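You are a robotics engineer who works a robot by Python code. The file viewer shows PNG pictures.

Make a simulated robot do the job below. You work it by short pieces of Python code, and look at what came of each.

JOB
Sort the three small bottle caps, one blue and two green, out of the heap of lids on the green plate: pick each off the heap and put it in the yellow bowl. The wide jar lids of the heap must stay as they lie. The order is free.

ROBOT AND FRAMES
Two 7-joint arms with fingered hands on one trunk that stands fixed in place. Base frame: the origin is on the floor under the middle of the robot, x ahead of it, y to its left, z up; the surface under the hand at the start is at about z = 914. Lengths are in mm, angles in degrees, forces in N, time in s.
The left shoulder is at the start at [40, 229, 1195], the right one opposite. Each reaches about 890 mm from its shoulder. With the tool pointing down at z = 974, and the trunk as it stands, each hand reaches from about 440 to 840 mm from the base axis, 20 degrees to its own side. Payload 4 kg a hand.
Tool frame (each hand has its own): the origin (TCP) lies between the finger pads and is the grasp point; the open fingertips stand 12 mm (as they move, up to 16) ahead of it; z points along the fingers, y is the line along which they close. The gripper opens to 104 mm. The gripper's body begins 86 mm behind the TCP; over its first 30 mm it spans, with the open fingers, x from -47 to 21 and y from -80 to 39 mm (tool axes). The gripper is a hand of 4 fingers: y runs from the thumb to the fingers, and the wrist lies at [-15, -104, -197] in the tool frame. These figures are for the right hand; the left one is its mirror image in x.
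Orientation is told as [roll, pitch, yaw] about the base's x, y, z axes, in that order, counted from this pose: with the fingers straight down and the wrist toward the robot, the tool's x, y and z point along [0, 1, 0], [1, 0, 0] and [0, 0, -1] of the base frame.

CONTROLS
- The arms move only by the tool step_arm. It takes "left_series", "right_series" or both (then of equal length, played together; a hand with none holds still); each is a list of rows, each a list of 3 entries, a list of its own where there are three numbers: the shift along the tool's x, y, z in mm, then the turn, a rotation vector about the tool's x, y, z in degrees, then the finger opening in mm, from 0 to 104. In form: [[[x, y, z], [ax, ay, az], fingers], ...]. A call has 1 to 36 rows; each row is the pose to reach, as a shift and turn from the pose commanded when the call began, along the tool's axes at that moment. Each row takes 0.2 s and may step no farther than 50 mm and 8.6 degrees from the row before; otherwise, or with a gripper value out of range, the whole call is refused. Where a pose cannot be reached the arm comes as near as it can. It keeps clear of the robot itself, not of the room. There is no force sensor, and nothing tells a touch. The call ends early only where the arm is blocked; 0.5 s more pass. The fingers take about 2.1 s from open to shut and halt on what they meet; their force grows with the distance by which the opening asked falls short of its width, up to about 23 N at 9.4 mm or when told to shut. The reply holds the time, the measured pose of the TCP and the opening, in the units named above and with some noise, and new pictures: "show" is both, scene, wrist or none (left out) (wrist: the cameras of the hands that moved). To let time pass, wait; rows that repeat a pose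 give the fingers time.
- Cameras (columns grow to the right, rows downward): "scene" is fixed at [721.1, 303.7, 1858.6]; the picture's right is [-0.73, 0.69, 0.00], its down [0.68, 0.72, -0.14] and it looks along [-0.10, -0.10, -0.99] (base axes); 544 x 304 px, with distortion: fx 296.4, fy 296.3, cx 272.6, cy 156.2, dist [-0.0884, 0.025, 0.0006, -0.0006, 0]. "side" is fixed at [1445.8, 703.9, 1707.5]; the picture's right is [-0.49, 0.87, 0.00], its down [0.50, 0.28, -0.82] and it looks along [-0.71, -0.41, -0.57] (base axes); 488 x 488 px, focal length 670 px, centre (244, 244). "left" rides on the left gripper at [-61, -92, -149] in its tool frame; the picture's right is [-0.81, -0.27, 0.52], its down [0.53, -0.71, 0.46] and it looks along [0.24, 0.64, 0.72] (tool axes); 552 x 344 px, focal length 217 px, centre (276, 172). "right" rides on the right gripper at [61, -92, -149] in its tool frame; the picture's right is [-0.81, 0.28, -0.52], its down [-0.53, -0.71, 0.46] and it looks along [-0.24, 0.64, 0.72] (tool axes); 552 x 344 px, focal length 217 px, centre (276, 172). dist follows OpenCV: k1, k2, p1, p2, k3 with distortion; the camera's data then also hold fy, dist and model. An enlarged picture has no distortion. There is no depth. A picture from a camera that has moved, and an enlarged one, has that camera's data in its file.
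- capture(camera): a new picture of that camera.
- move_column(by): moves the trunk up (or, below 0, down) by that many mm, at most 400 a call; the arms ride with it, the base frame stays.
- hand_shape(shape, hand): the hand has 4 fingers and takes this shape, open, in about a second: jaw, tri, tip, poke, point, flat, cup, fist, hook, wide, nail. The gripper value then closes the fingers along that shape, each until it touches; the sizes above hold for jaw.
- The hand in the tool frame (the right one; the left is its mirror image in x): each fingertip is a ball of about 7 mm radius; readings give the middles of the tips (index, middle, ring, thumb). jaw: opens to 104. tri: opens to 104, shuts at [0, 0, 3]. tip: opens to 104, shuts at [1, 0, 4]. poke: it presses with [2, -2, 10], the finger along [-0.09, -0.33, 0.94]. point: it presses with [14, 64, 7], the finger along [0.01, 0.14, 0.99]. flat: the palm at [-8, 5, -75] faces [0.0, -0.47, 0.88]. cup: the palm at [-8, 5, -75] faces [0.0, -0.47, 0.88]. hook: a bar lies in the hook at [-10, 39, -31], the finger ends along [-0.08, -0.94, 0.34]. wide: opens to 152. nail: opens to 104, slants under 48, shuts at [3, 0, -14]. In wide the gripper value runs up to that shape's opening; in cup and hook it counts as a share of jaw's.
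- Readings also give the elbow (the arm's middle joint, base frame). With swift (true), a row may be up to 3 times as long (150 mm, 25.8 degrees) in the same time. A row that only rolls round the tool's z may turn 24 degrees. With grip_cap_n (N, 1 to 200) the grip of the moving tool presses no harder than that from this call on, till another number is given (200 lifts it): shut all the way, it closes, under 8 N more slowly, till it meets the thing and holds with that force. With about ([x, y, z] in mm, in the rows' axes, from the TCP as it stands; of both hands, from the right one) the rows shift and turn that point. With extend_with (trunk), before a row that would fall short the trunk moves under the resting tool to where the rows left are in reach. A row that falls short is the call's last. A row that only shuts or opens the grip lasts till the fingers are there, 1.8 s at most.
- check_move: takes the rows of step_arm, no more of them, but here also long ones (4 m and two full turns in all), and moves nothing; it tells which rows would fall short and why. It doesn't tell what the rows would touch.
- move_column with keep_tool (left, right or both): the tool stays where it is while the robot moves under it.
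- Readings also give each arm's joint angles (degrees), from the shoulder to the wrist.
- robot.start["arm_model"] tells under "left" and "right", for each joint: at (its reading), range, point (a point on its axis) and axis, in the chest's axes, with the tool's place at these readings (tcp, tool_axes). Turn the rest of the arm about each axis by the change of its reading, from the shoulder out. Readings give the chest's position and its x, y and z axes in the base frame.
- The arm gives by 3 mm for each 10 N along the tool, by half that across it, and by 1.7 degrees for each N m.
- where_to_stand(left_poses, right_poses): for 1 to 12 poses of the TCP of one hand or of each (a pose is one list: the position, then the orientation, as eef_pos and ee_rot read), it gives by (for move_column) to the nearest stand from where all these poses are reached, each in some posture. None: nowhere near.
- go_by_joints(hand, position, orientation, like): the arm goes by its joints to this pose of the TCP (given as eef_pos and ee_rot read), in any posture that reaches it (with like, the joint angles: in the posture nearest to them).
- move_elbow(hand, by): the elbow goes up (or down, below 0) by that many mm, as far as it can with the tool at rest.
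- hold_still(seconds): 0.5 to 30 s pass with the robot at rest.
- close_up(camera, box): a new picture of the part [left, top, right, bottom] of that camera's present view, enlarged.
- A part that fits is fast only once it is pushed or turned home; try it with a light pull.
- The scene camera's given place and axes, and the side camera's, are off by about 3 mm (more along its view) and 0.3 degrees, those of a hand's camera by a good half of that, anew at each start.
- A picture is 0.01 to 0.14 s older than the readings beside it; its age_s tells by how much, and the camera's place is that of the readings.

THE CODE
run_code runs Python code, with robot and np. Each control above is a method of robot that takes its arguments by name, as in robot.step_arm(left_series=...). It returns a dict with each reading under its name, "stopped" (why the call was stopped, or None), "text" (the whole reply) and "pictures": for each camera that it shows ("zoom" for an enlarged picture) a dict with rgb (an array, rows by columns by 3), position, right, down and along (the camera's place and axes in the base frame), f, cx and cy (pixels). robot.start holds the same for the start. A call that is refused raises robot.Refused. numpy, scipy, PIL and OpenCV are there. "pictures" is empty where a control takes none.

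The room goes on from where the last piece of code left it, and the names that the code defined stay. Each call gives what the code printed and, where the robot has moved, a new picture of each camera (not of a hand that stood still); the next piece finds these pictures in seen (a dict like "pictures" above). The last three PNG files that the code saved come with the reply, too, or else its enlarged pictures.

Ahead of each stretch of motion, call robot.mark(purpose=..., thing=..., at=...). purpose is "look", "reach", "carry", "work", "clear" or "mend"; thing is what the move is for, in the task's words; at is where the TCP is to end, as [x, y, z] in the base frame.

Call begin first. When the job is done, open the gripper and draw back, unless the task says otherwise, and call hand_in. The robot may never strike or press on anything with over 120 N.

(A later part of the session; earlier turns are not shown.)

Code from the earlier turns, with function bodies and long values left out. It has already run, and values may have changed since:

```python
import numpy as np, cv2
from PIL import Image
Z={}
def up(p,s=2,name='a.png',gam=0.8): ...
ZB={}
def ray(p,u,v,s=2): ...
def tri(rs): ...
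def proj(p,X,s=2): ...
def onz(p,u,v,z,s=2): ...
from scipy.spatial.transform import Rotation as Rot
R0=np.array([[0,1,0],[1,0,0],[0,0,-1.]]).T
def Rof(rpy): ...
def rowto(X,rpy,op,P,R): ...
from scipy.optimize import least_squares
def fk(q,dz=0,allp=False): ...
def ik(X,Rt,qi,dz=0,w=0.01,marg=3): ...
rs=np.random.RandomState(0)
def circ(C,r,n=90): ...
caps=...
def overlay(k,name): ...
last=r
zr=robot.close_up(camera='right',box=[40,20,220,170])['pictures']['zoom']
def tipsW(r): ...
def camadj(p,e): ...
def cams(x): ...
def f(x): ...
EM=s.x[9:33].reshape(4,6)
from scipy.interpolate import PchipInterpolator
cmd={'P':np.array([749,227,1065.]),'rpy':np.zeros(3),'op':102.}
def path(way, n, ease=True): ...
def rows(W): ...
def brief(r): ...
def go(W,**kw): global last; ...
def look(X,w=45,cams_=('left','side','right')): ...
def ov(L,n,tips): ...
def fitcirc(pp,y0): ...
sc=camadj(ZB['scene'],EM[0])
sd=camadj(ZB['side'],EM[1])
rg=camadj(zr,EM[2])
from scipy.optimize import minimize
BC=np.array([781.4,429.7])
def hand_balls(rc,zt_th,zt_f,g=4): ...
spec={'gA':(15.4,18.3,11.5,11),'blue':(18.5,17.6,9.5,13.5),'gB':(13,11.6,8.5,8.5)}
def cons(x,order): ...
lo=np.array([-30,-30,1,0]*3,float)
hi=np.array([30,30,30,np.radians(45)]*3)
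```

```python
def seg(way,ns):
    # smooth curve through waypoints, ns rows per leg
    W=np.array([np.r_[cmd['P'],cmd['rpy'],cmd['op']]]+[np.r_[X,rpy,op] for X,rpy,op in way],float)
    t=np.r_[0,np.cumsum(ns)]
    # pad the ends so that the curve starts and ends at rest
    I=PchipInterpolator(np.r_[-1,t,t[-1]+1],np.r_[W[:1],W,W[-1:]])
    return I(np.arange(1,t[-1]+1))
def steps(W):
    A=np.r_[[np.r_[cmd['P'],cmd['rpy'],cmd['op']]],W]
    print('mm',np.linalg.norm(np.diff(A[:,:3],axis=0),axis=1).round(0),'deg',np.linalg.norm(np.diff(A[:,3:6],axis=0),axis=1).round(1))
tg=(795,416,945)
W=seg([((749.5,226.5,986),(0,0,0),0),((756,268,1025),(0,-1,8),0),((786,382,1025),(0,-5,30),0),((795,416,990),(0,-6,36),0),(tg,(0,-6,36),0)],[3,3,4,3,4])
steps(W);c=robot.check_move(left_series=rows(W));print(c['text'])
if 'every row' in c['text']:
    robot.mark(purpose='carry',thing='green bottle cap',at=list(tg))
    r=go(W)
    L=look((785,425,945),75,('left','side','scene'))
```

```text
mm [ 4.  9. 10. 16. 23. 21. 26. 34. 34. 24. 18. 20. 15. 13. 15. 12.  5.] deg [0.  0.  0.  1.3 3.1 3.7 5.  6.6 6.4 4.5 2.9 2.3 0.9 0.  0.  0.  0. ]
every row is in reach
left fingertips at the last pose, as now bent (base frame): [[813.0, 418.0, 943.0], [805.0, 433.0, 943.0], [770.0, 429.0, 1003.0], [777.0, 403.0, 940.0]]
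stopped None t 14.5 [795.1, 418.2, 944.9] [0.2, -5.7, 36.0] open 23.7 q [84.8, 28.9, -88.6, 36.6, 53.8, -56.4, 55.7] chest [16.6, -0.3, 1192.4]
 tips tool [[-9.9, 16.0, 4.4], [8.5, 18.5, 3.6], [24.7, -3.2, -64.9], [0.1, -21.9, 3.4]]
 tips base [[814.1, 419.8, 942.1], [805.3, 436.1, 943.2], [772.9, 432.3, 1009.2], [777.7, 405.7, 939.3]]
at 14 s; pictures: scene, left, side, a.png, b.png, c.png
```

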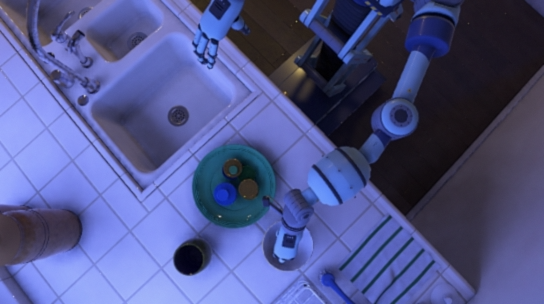

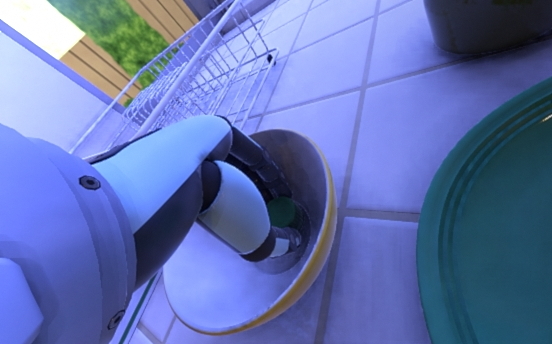

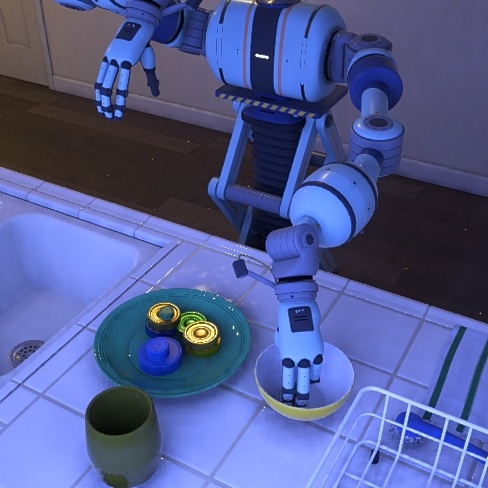

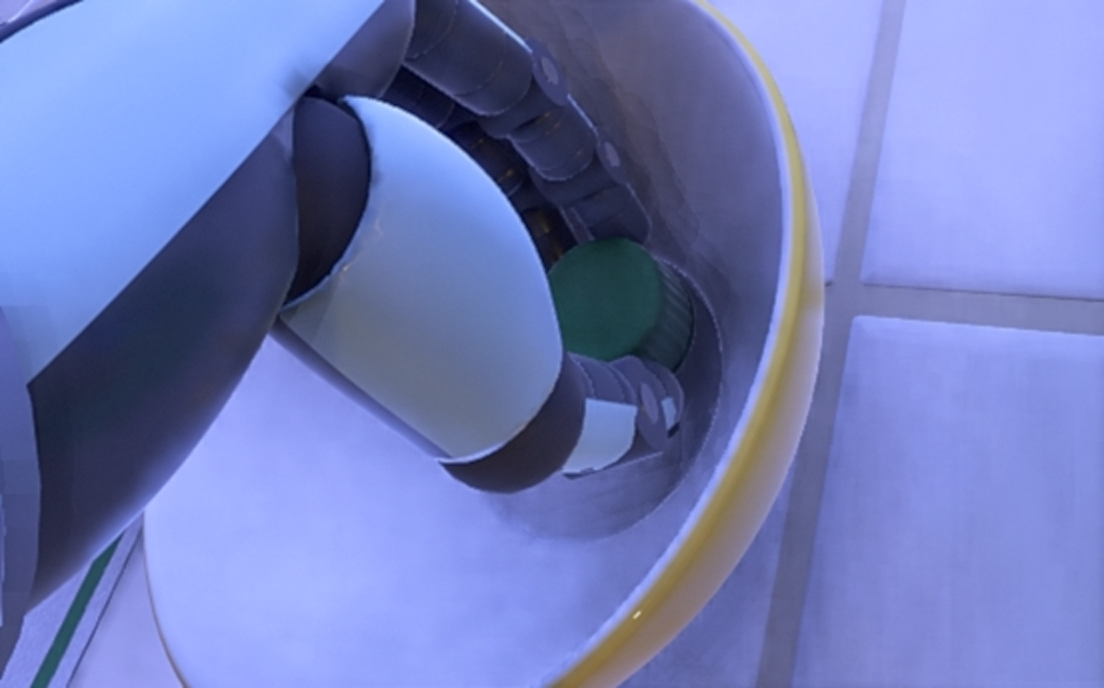

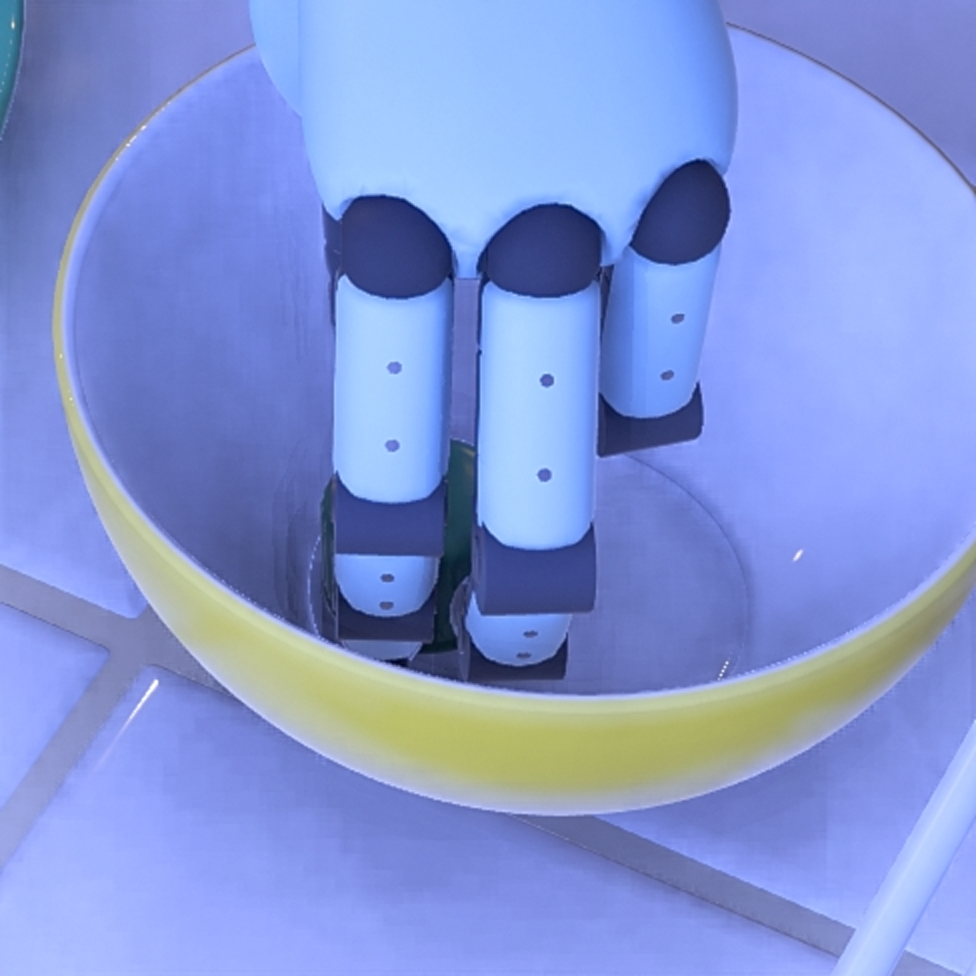

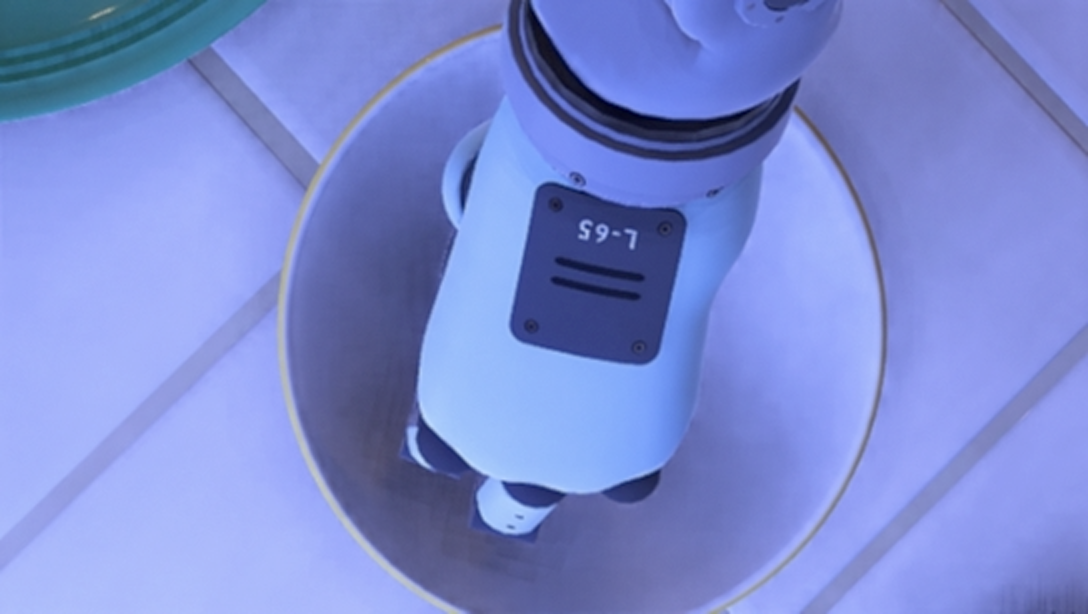

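```python
for pit in (0,-2,-3,-4,-5):
  for yaw in (0,):
    W=seg([((793,414,985),(0,-6,36),38),((790,375,1020),(0,-6,28),48),((815,230,1015),(0,-5,5),52),((823.6,190.1,978),(0,pit,yaw),52),((823.6,190.1,954),(0,pit,yaw),52)],[3,3,5,4,3])
    c=robot.check_move(left_series=rows(W));q,e=ik(W[-1,:3],Rof(W[-1,3:6]),np.array([85,20,-88,35,65,-58,39.]))
    print(pit,yaw,q.round(0),round(e,1),c['text'])
print(fk(np.array(last['left_joint angles']))[0],last['left_eef_pos'])
```

```text
0 0 [ 86.   3. -80.  11.  74. -50.  10.] 1.8 left hand would fall short: row 13, 14, 15, 16, 17, 18 (row 13: the arm is stretched; short by 5.0 mm and 1.0 degrees; no clear posture reaches the last pose from here; it does with the tool turned by [0.0, -30.0, 0.0] degrees about the base axes; with extend_with the robot looks for a place from which the rows are in reach)
left fingertips at the last pose, as now bent (base frame): [[840.0, 181.0, 950.0], [842.0, 198.0, 950.0], [820.0, 215.0, 1019.0], [801.0, 190.0, 951.0]]
-2 0 [ 85.   9. -83.  23.  71. -50.  18.] 0.0 left hand would fall short: row 14, 15, 16, 17, 18 (row 14: the arm is stretched; short by 13.0 mm and 1.0 degrees; no clear posture reaches the last pose from here; it does with the tool turned by [0.0, -30.0, 0.0] degrees about the base axes; with extend_with the robot looks for a place from which the rows are in reach)
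left fingertips at the last pose, as now bent (base frame): [[840.0, 181.0, 951.0], [842.0, 198.0, 951.0], [817.0, 215.0, 1019.0], [801.0, 190.0, 950.0]]
-3 0 [ 85.  11. -84.  27.  70. -49.  22.] 0.0 left hand would fall short: row 14, 15, 16, 17, 18 (row 14: the arm is stretched; short by 7.0 mm and 1.0 degrees; no clear posture reaches the last pose from here; it does with the tool turned by [0.0, -30.0, 0.0] degrees about the base axes; with extend_with the robot looks for a place from which the rows are in reach)
left fingertips at the last pose, as now bent (base frame): [[840.0, 181.0, 951.0], [842.0, 198.0, 951.0], [816.0, 215.0, 1019.0], [801.0, 190.0, 950.0]]
-4 0 [ 85.  13. -85.  31.  68. -49.  24.] 0.0 left hand would fall short: row 15, 16, 17, 18 (row 15: the arm is stretched; short by 6.0 mm and 0.0 degrees; no clear posture reaches the last pose from here; it does with the tool turned by [0.0, -30.0, 0.0] degrees about the base axes; with extend_with the robot looks for a place from which the rows are in reach)
left fingertips at the last pose, as now bent (base frame): [[840.0, 181.0, 951.0], [842.0, 198.0, 951.0], [815.0, 215.0, 1019.0], [801.0, 190.0, 949.0]]
-5 0 [ 85.  14. -86.  34.  67. -48.  27.] 0.0 every row is in reach
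left fingertips at the last pose, as now bent (base frame): [[840.0, 181.0, 951.0], [842.0, 198.0, 952.0], [814.0, 215.0, 1018.0], [801.0, 190.0, 949.0]]
[794.41366512 416.78909813 947.16947806] [795.1, 418.2, 944.9]
at 14 s; pictures: scene, side
```

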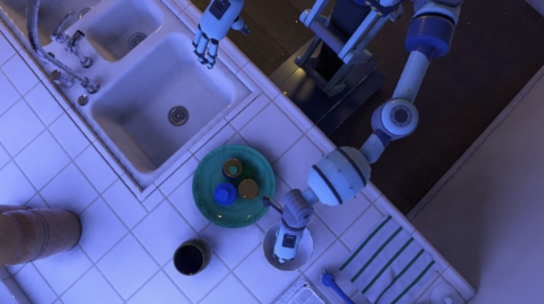

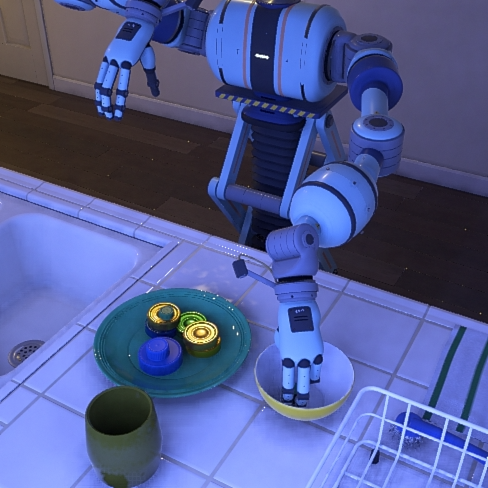

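```python
ob=(-4,-5,10)
tt=np.array([[-8.8,32,4.0],[8.2,31,4.1],[0.1,-33,2.9]])
print(tt@Rof(ob).T)
tc=np.array([[-9.5,21,4.3],[8.4,22,3.7],[0.1,-24.5,3.3]]);print(tc@Rof(ob).T)
robot.mark(purpose='clear',thing='green bottle cap',at=[792,414,990])
r=go([np.r_[cmd['P'],cmd['rpy'],38]])
W=seg([((792,414,988),(0,-6,36),38),((793,372,1022),(-1,-6,28),46),((816,232,1016),(-3,-5.5,14),52),((823,190.3,978),ob,52)],[3,3,5,4])
steps(W)
c=robot.check_move(left_series=rows(np.r_[W,[np.r_[823.5,190.3,953,ob,52]]]));print(c['text'])
if 'every row' in c['text']:
    robot.mark(purpose='reach',thing='blue bottle cap',at=[823.3,190.3,955])
    r=go(W)
    L=look((820,190,958),50)
    ov(L,'blue',tipsW(r)[[0,1,3]])
```

```text
[[ 33.25656423  -3.3332879   -0.57456725]
 [ 29.44223381  13.2072619   -1.94244729]
 [-32.10827904  -5.76567507  -5.76501587]]
[[ 22.61128855  -5.94065415  -1.7827671 ]
 [ 20.54014961  11.86850792  -2.34323997]
 [-23.73017255  -4.31672188  -5.42169926]]
stopped None t 15.8 [795.1, 417.9, 945.3] [0.2, -5.7, 36.0] open 36.2 q [84.8, 28.9, -88.6, 36.6, 53.9, -56.5, 55.7] chest [16.6, -0.4, 1192.4]
 tips tool [[-9.1, 26.2, 5.3], [8.7, 25.9, 4.7], [24.9, -6.8, -57.0], [0.8, -27.3, 3.5]]
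 tips base [[822.0, 426.2, 942.6], [811.2, 440.4, 943.2], [770.5, 430.6, 1001.4], [772.9, 402.8, 939.1]]
mm [ 8. 18. 17. 16. 21. 20. 24. 32. 34. 31. 22. 17. 19. 16.  7.] deg [0.  0.  0.  1.5 3.3 3.3 3.  3.3 3.2 2.7 2.  1.5 1.3 1.  0.4]
every row is in reach
left fingertips at the last pose, as now bent (base frame): [[851.0, 186.0, 951.0], [848.0, 202.0, 951.0], [807.0, 217.0, 1007.0], [797.0, 185.0, 948.0]]
stopped None t 19.3 [823.5, 191.1, 978.4] [-3.8, -4.7, 9.9] open 50.4 q [86.1, 14.9, -84.4, 37.1, 61.1, -52.8, 40.9] chest [17.1, 0.9, 1197.9]
 tips tool [[-8.3, 31.8, 4.3], [9.0, 32.4, 4.0], [25.3, -7.2, -55.1], [0.2, -33.2, 3.0]]
 tips base [[856.5, 188.2, 977.3], [854.2, 205.3, 976.5], [807.2, 217.6, 1030.9], [791.1, 185.5, 972.7]]
at 19 s; pictures: scene, left, side, a.png, b.png, c.png
```

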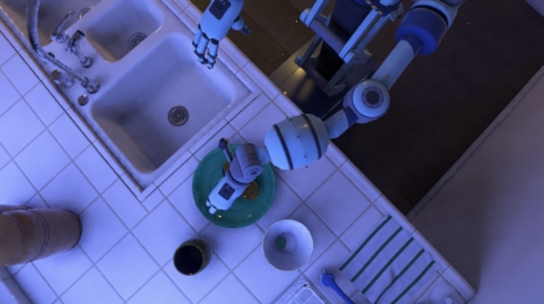

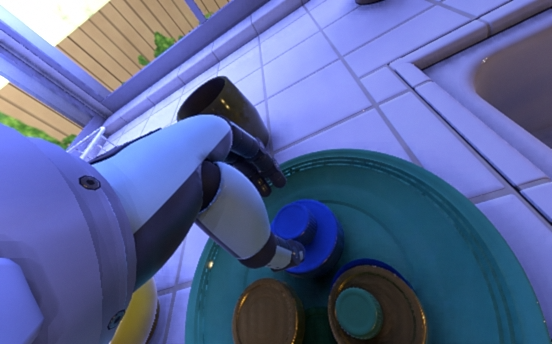

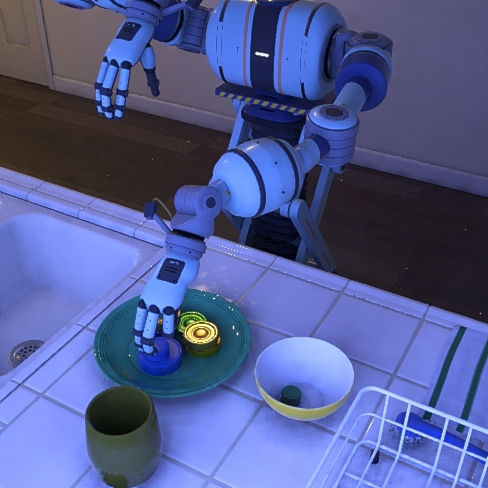

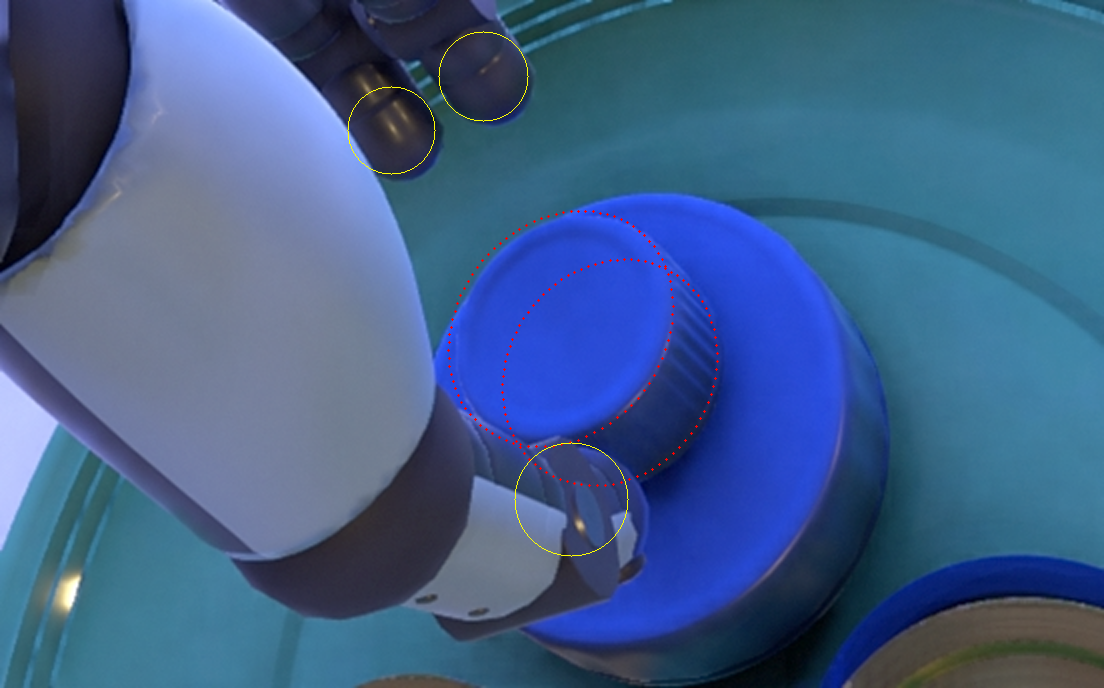

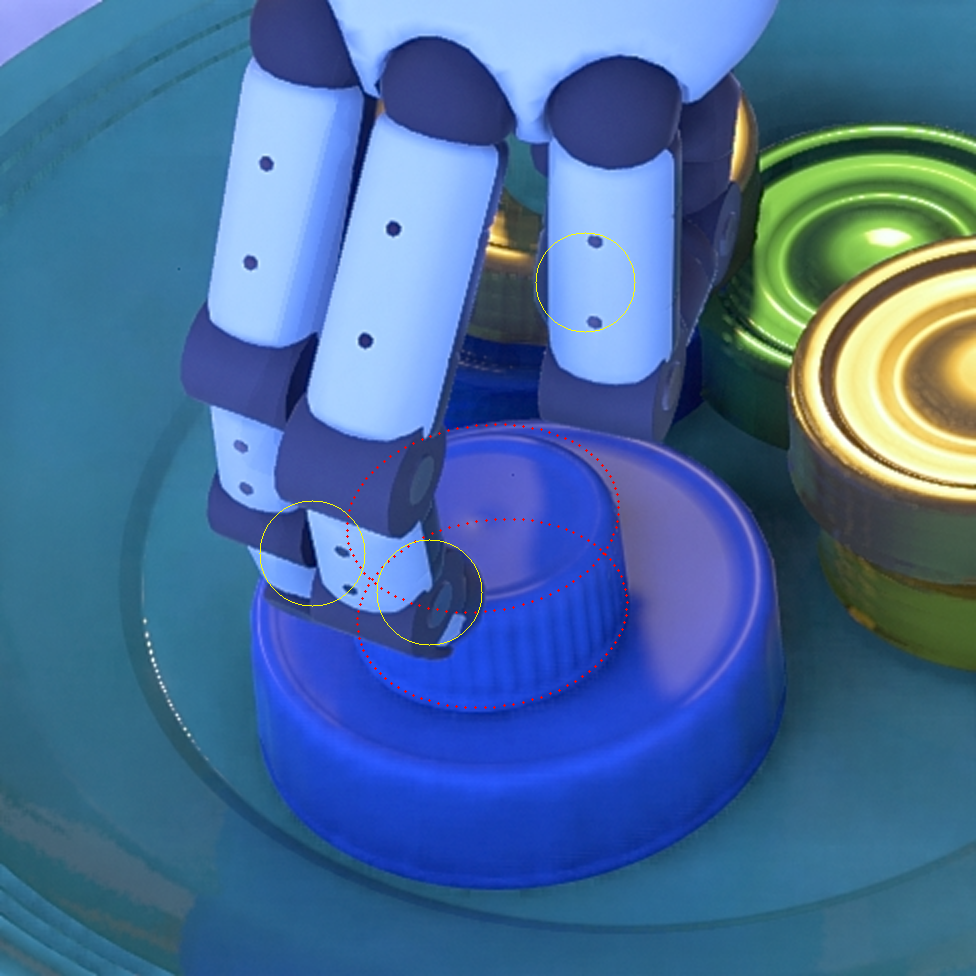

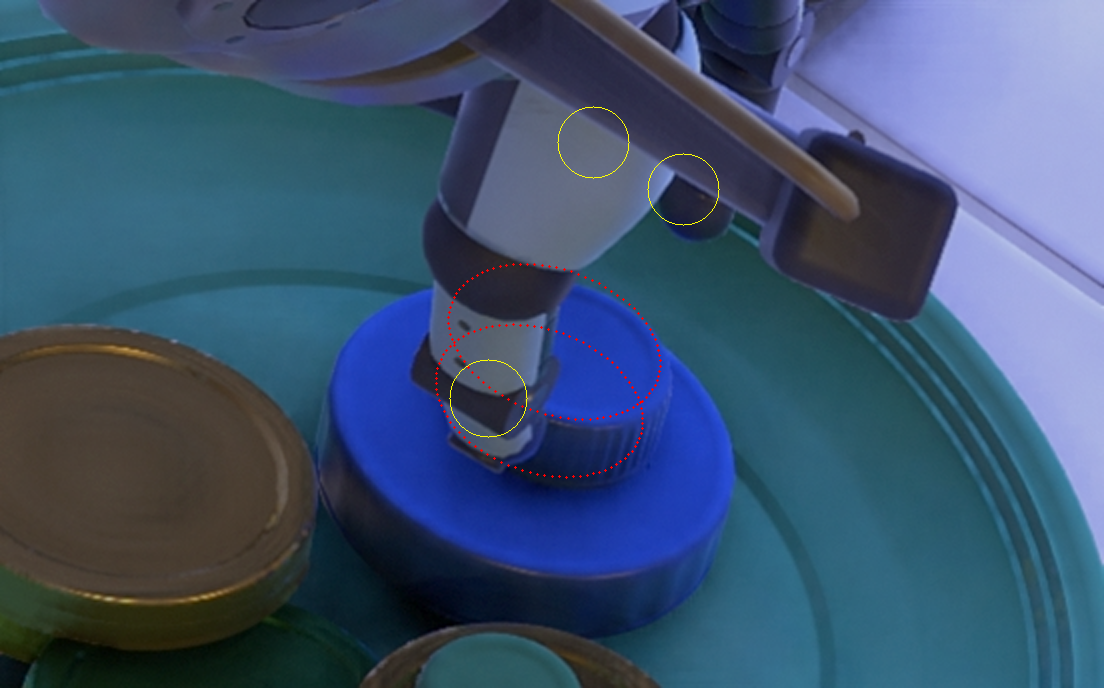

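```python
W=list(path([((823.3,189.6,953.8),ob,52)],4))
W.append(np.r_[W[-1][:6],0])
r=go(W,grip_cap_n=6)
L=look((820,190,952),50)
zb=robot.close_up(camera='scene',box=[240,210,340,276])['pictures']['zoom'];up(zb,2,'c.png')
```

```text
stopped None t 21.7 [823.2, 189.5, 954.8] [-3.7, -4.5, 9.9] open 32.0 q [84.1, 13.6, -84.0, 34.6, 60.5, -50.7, 40.4] chest [16.9, 0.6, 1197.9]
 tips tool [[-8.9, 19.8, 4.1], [9.2, 20.8, 4.4], [24.7, -6.7, -57.2], [0.9, -27.9, 2.2]]
 tips base [[844.5, 183.9, 952.8], [842.5, 201.9, 951.5], [807.5, 215.5, 1009.6], [795.8, 185.5, 950.4]]
at 22 s; pictures: scene, left, side, a.png, b.png, c.png
```

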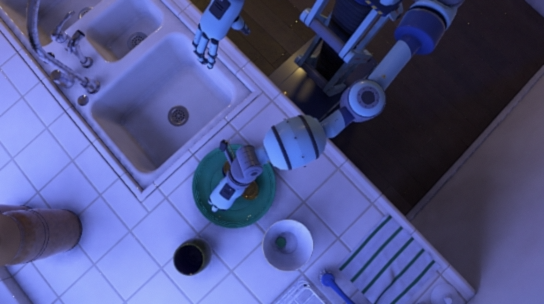

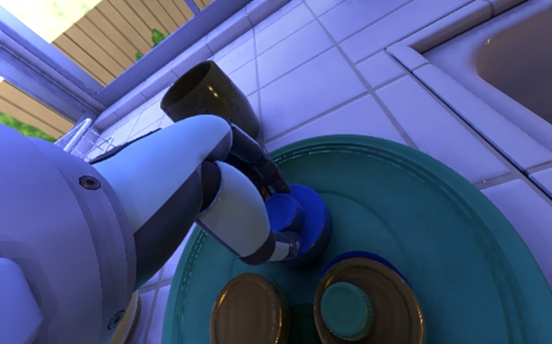

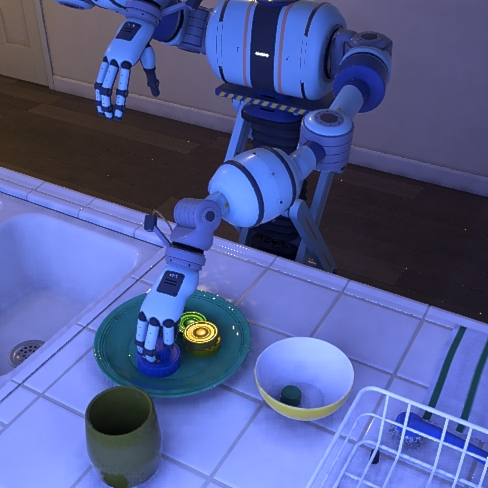

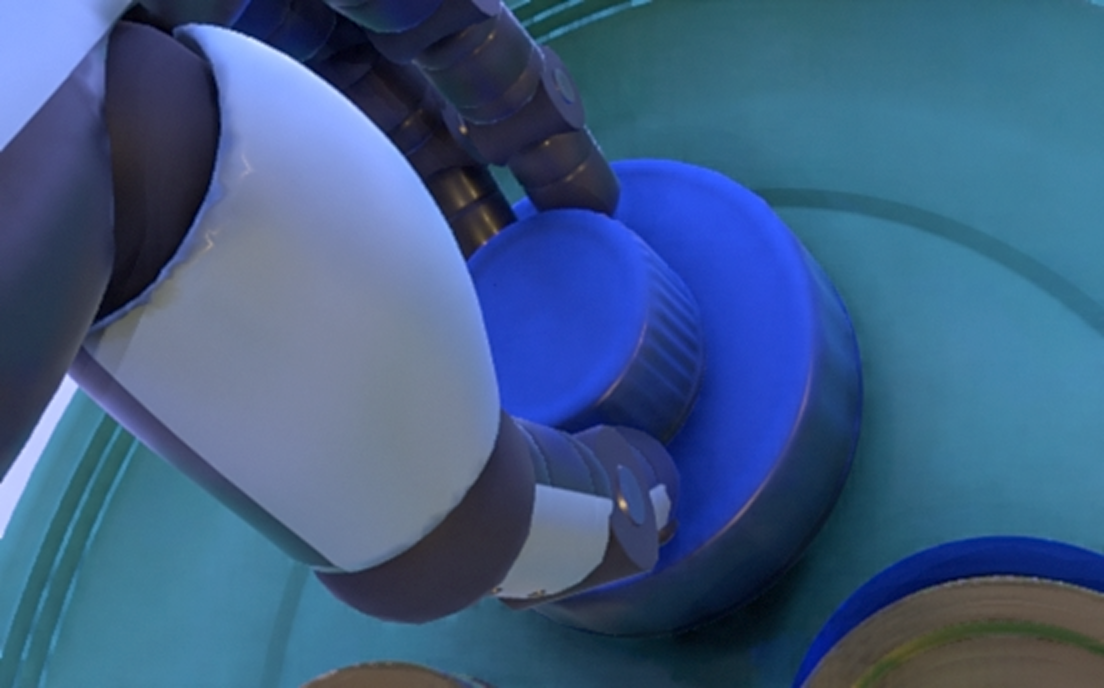

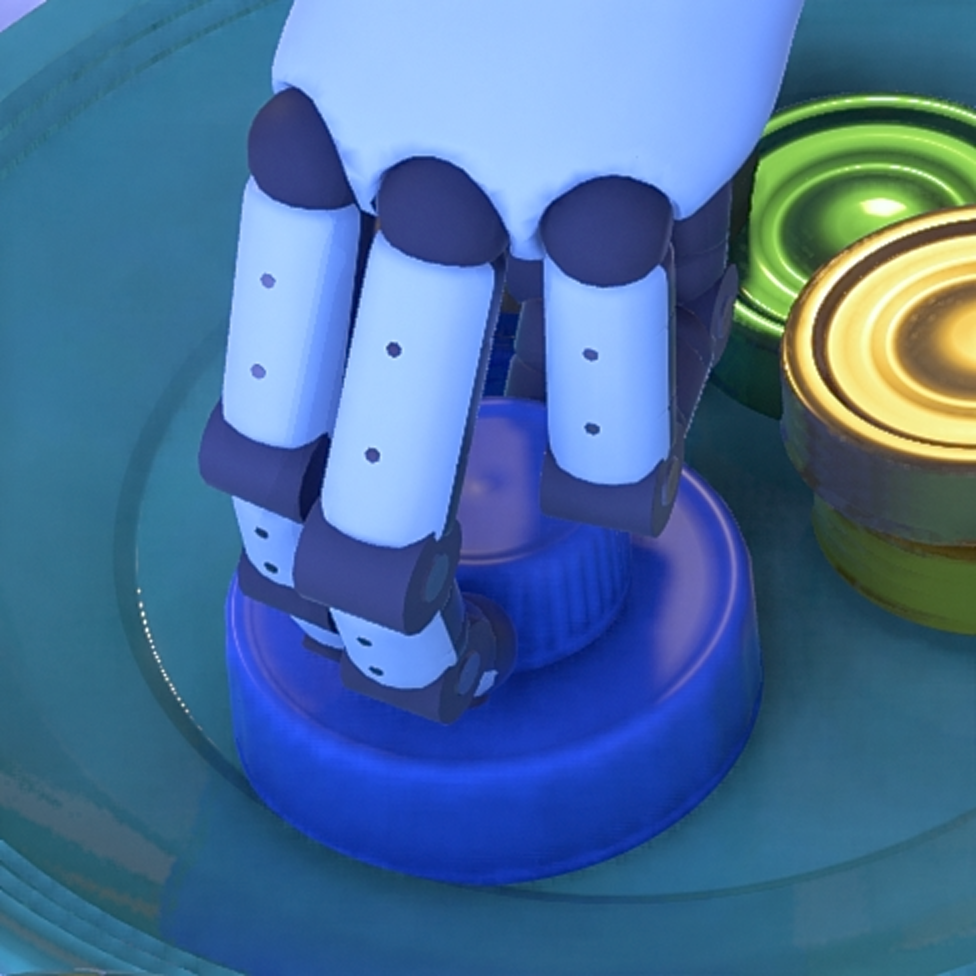

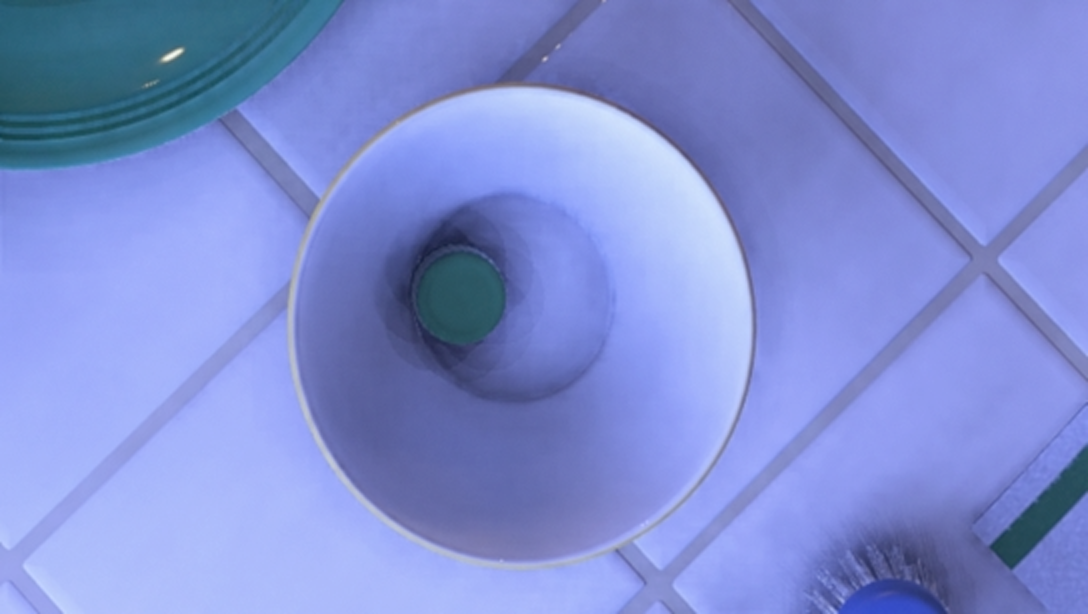

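```python
print('gA in bowl',onz(camadj(zb,EM[0]),460,298,941)[:2]-BC)
o2=(-3,-7,12);tg=(781.5,448.5,945)
W=seg([((823.3,189.6,976),ob,0),((815,235,1020),(-4,-5.5,10),0),((788,400,1024),(-3,-7,12),0),((781.5,448,990),o2,0),(tg,o2,0)],[3,3,5,3,4])
steps(W);c=robot.check_move(left_series=rows(W));print(c['text'])
if 'every row' in c['text']:
    robot.mark(purpose='carry',thing='blue bottle cap',at=list(tg))
    r=go(W)
    L=look((781,440,940),60,('left','side'))
    zh=robot.close_up(camera='scene',box=[190,160,280,210])['pictures']['zoom']
    a=up(Z['scene'],2,None);b=up(zh,2,None)
    Image.fromarray((a//2+b//2)).save('c.png')
```

```text
gA in bowl [ 11.94166461 -14.26740501]
mm [ 4.  9. 10. 17. 26. 23. 27. 36. 40. 37. 28. 23. 23. 16. 13. 15. 12.  5.] deg [0.  0.  0.  0.1 0.2 0.2 0.4 0.7 0.8 0.6 0.3 0.  0.  0.  0.  0.  0.  0. ]
every row is in reach
left fingertips at the last pose, as now bent (base frame): [[804.0, 444.0, 944.0], [801.0, 461.0, 943.0], [762.0, 473.0, 1001.0], [757.0, 443.0, 939.0]]
stopped None t 26.0 [781.9, 447.7, 943.8] [-3.0, -6.7, 11.7] open 29.8 q [80.3, 39.4, -78.5, 41.3, 71.5, -44.2, 18.1] chest [16.4, -0.3, 1195.1]
 tips tool [[-8.9, 19.8, 4.1], [9.2, 20.8, 4.4], [24.9, -3.9, -66.1], [-0.9, -25.6, 2.7]]
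 tips base [[803.4, 442.9, 942.5], [800.9, 460.8, 941.4], [765.0, 473.1, 1007.6], [757.5, 441.6, 938.2]]
at 26 s; pictures: scene, left, side, a.png, b.png, c.png
```

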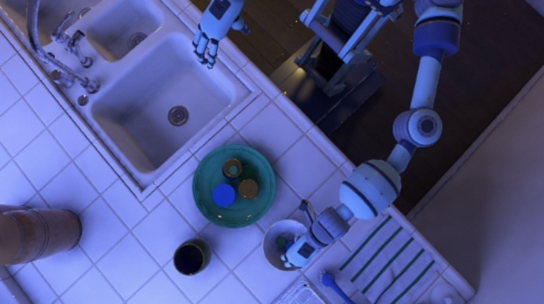

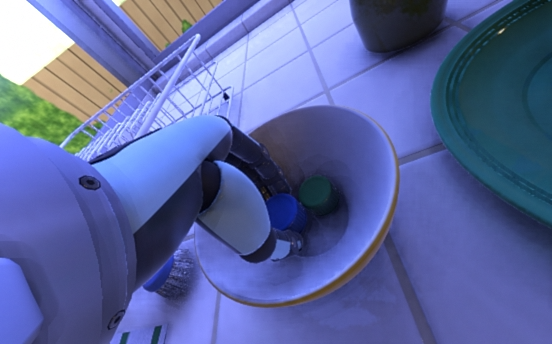

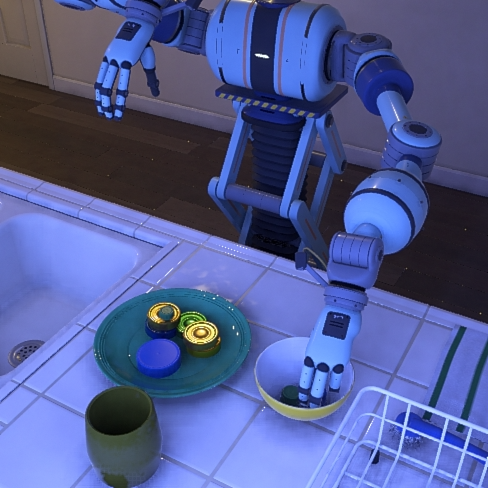

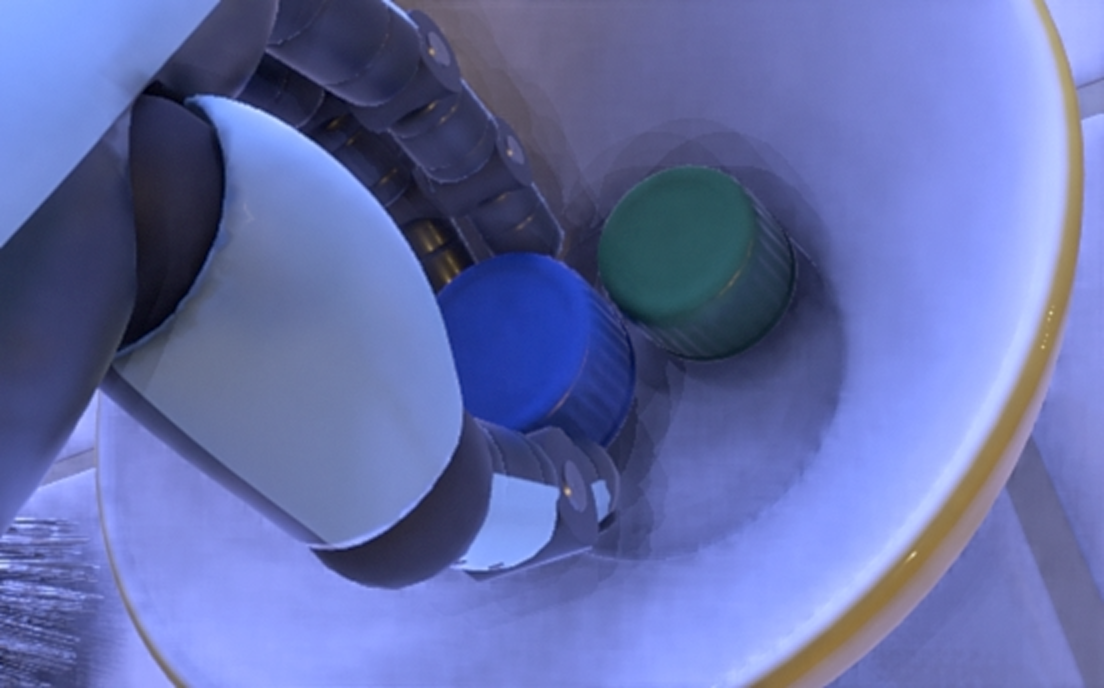

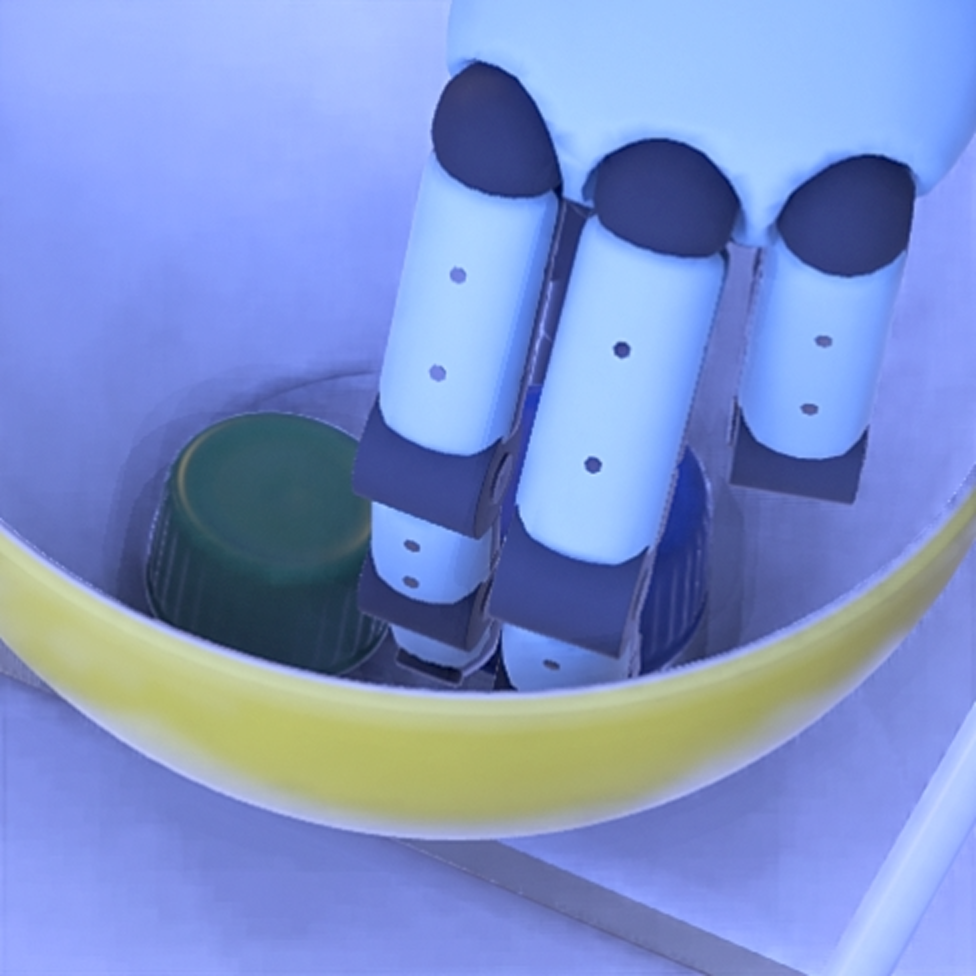

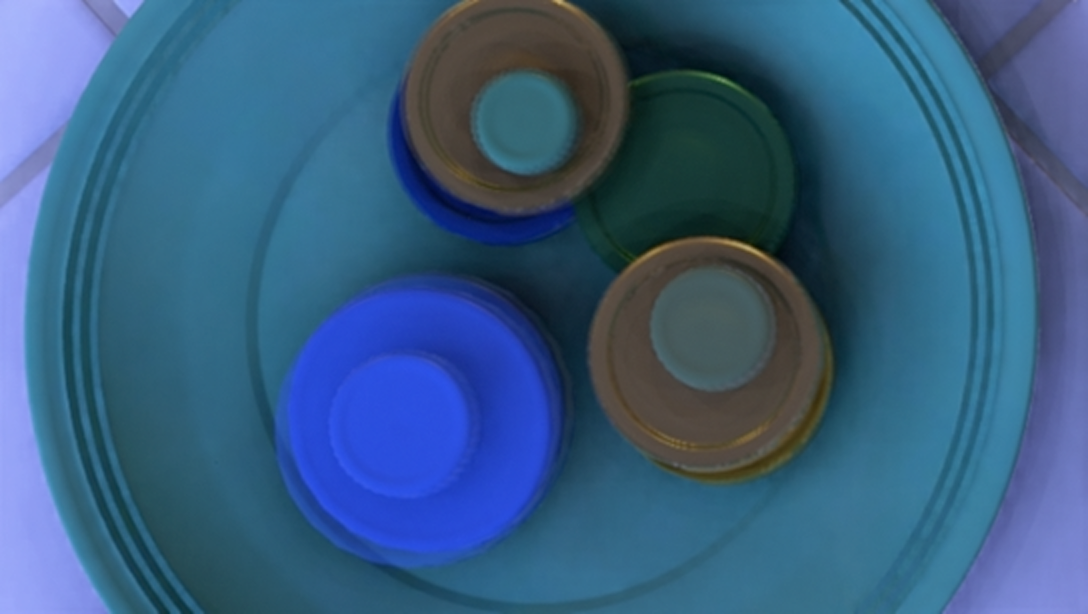

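```python
zt=robot.close_up(camera='left',box=[235,205,327,263])['pictures']['zoom']
p=camadj(zt,EM[3]);im=up(zt,2,None,0.6).copy()
Pm=np.array(last['left_eef_pos']);Rm=Rof(last['left_ee_rot'])
th=np.array(last['left_fingertips'][3])
for y in range(-50,-9,5):
    for z in range(-15,21,5):
        u,v=proj(p,Pm+Rm@np.array([th[0]-6,y,z]))[0]
        cv2.circle(im,(int(u),int(v)),2,(255,255,0) if z!=10 else (255,0,0),-1)
        if z==20: cv2.putText(im,str(y),(int(u)+5,int(v)),0,.5,(0,0,0),1)
        if y==-10: cv2.putText(im,str(z),(int(u)+5,int(v)),0,.5,(255,255,255),1)
u,v=proj(p,Pm+Rm@th)[0];cv2.circle(im,(int(u),int(v)),int(7*2*p['f']/((Pm+Rm@th-p['position'])@p['along'])),(0,255,0),1)
Image.fromarray(im).save('a.png')
zs2=robot.close_up(camera='side',box=[138,295,222,379])['pictures']['zoom']
a=up(Z['side'],2,None);b=up(zs2,2,'b.png');Image.fromarray((a//2+b//2)).save('c.png')
```

```text
at 26 s; pictures: a.png, b.png, c.png
```

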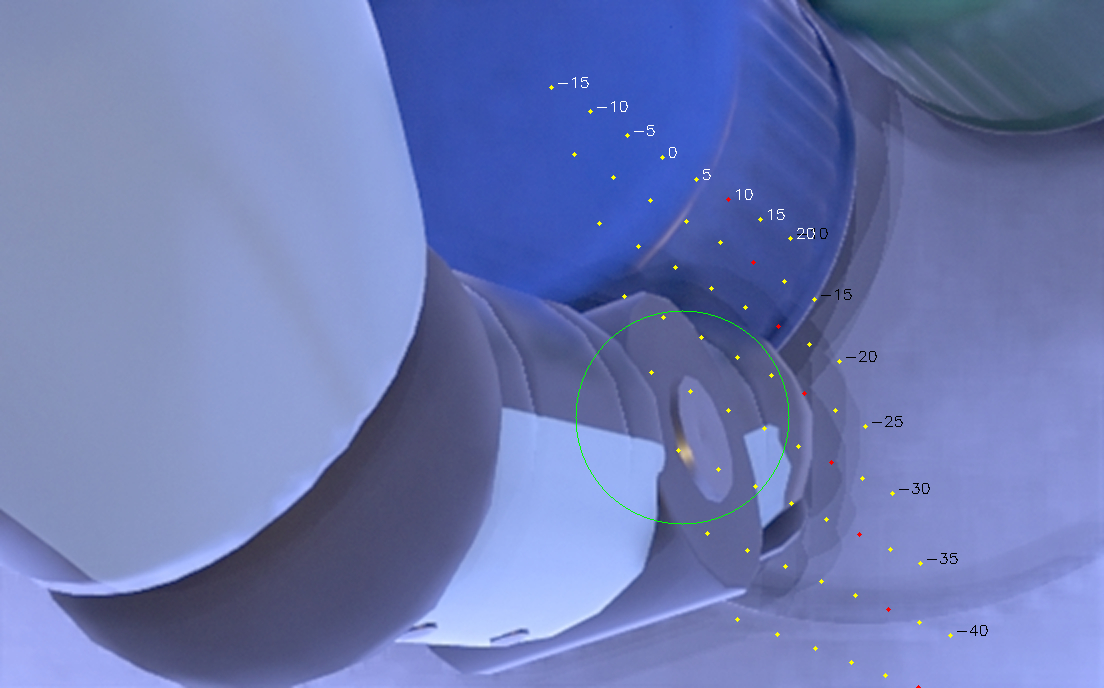

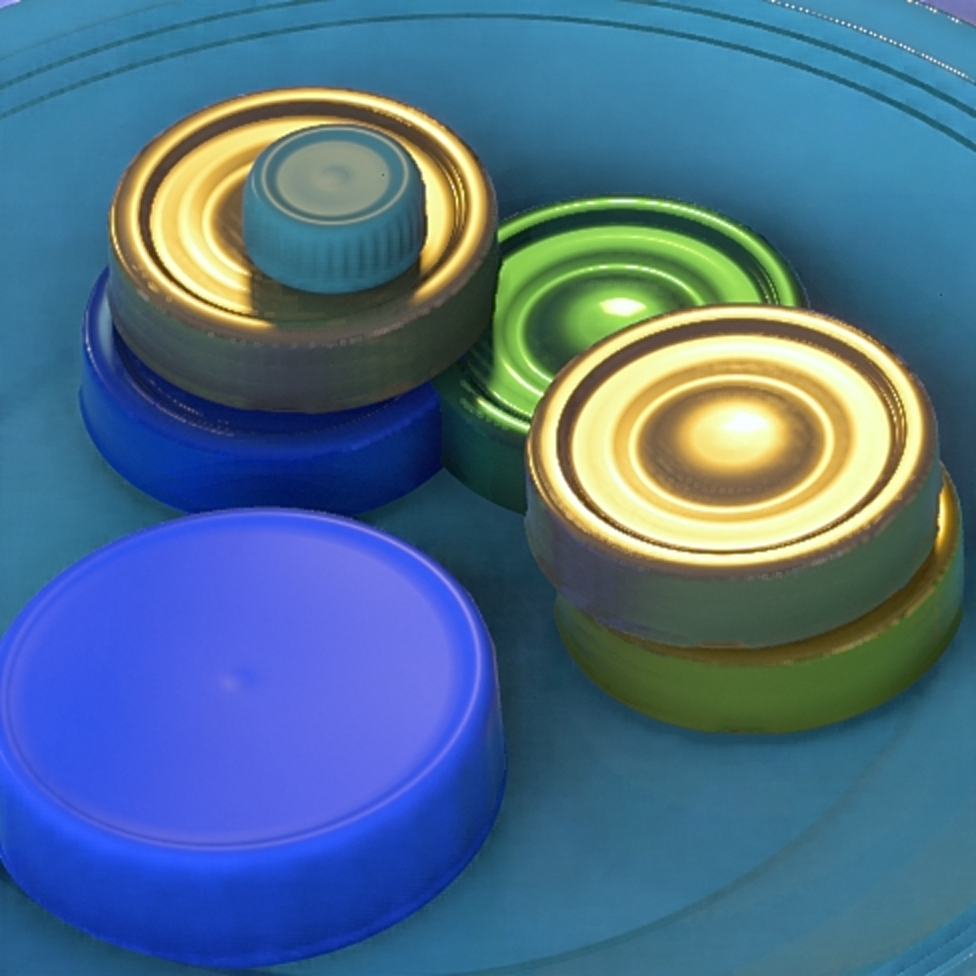

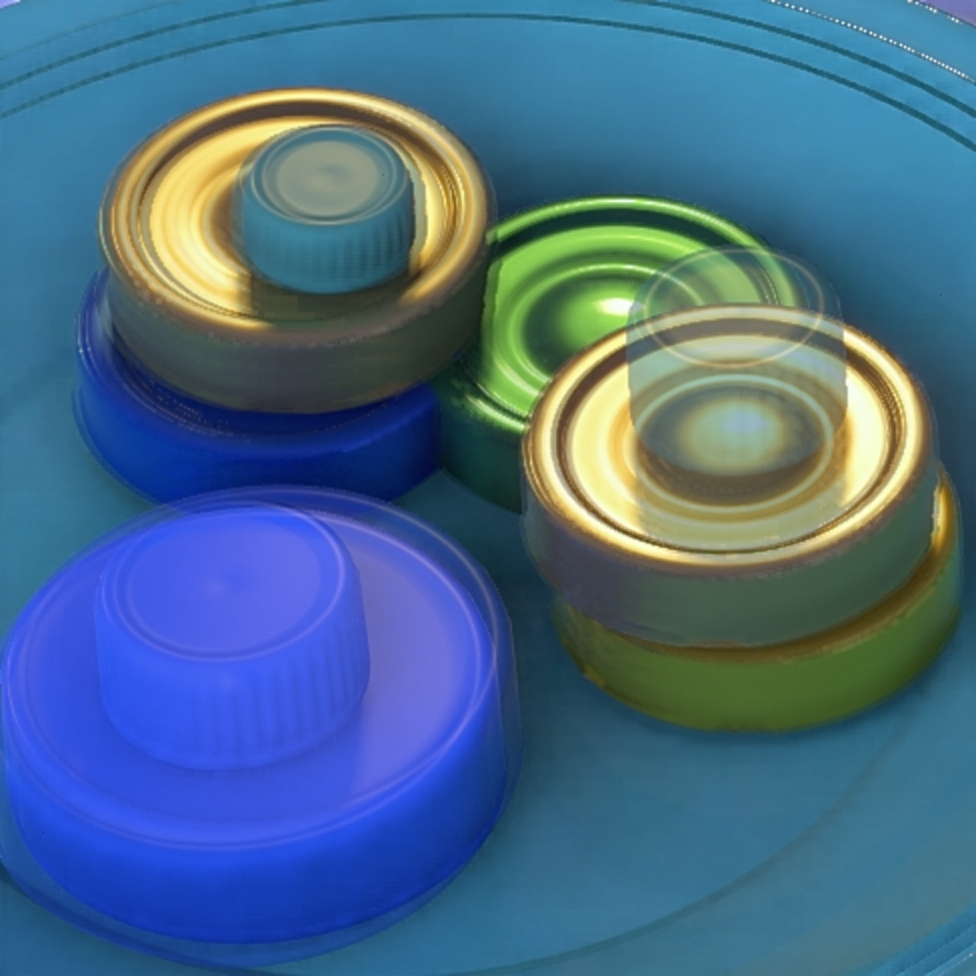

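```python
caps['gB']['C']=caps['gB']['C']+[-0.5,1.2,0]
# tool axis along the lid's normal, closing direction turned by -42 degrees
nl=np.array([-0.03,0.06,1]);nl/=np.linalg.norm(nl)
def ori(yaw,nl):
    z=-nl;y=np.array([np.cos(np.radians(yaw)),np.sin(np.radians(yaw)),0]);y-=z*(y@z);y/=np.linalg.norm(y);x=np.cross(y,z)
    return Rot.from_matrix(np.c_[x,y,z]@R0.T).as_euler('xyz',degrees=True)
for yaw in(-35,-42,-48,-55):
    o=ori(yaw,nl);q,e=ik(caps['gB']['C'],Rof(o),np.array(last['left_joint angles']));print(yaw,o.round(1),q.round(0),round(e,1))
og=ori(-48,nl);hov=caps['gB']['C']+nl*19
Wp=seg([((779,446,990),o2,44),((772,400,1022),(-3,-7,4),42),((752,205,1016),(-1.5,-5,-36),33),(hov,og,33)],[3,3,7,4])
steps(Wp)
c=robot.check_move(left_series=rows(np.r_[Wp,[np.r_[caps['gB']['C']-[0,0,2],og,33]]]));print(c['text'])
```

```text
-35 [ -1.8  -3.4 -34.9] [ 80.  27. -75.  56.  85. -53. -10.] 0.0
-42 [ -1.4  -3.6 -41.9] [ 79.  25. -72.  51.  89. -56. -22.] 0.0
-48 [ -1.   -3.7 -47.9] [ 79.  23. -68.  46.  92. -59. -32.] 0.0
-55 [ -0.6  -3.8 -55. ] [ 79.  20. -65.  39.  95. -64. -45.] 0.0
mm [ 9. 19. 17. 16. 22. 21. 23. 29. 32. 33. 31. 27. 21. 18. 20. 17.  7.] deg [0.  0.  0.  1.3 3.1 3.6 4.3 5.6 6.4 6.7 6.5 5.8 4.6 4.  3.9 2.9 1.2]
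every row is in reach
left fingertips at the last pose, as now bent (base frame): [[756.0, 135.0, 956.0], [770.0, 146.0, 956.0], [763.0, 179.0, 1024.0], [731.0, 174.0, 954.0]]
at 26 s; pictures: scene, side
```

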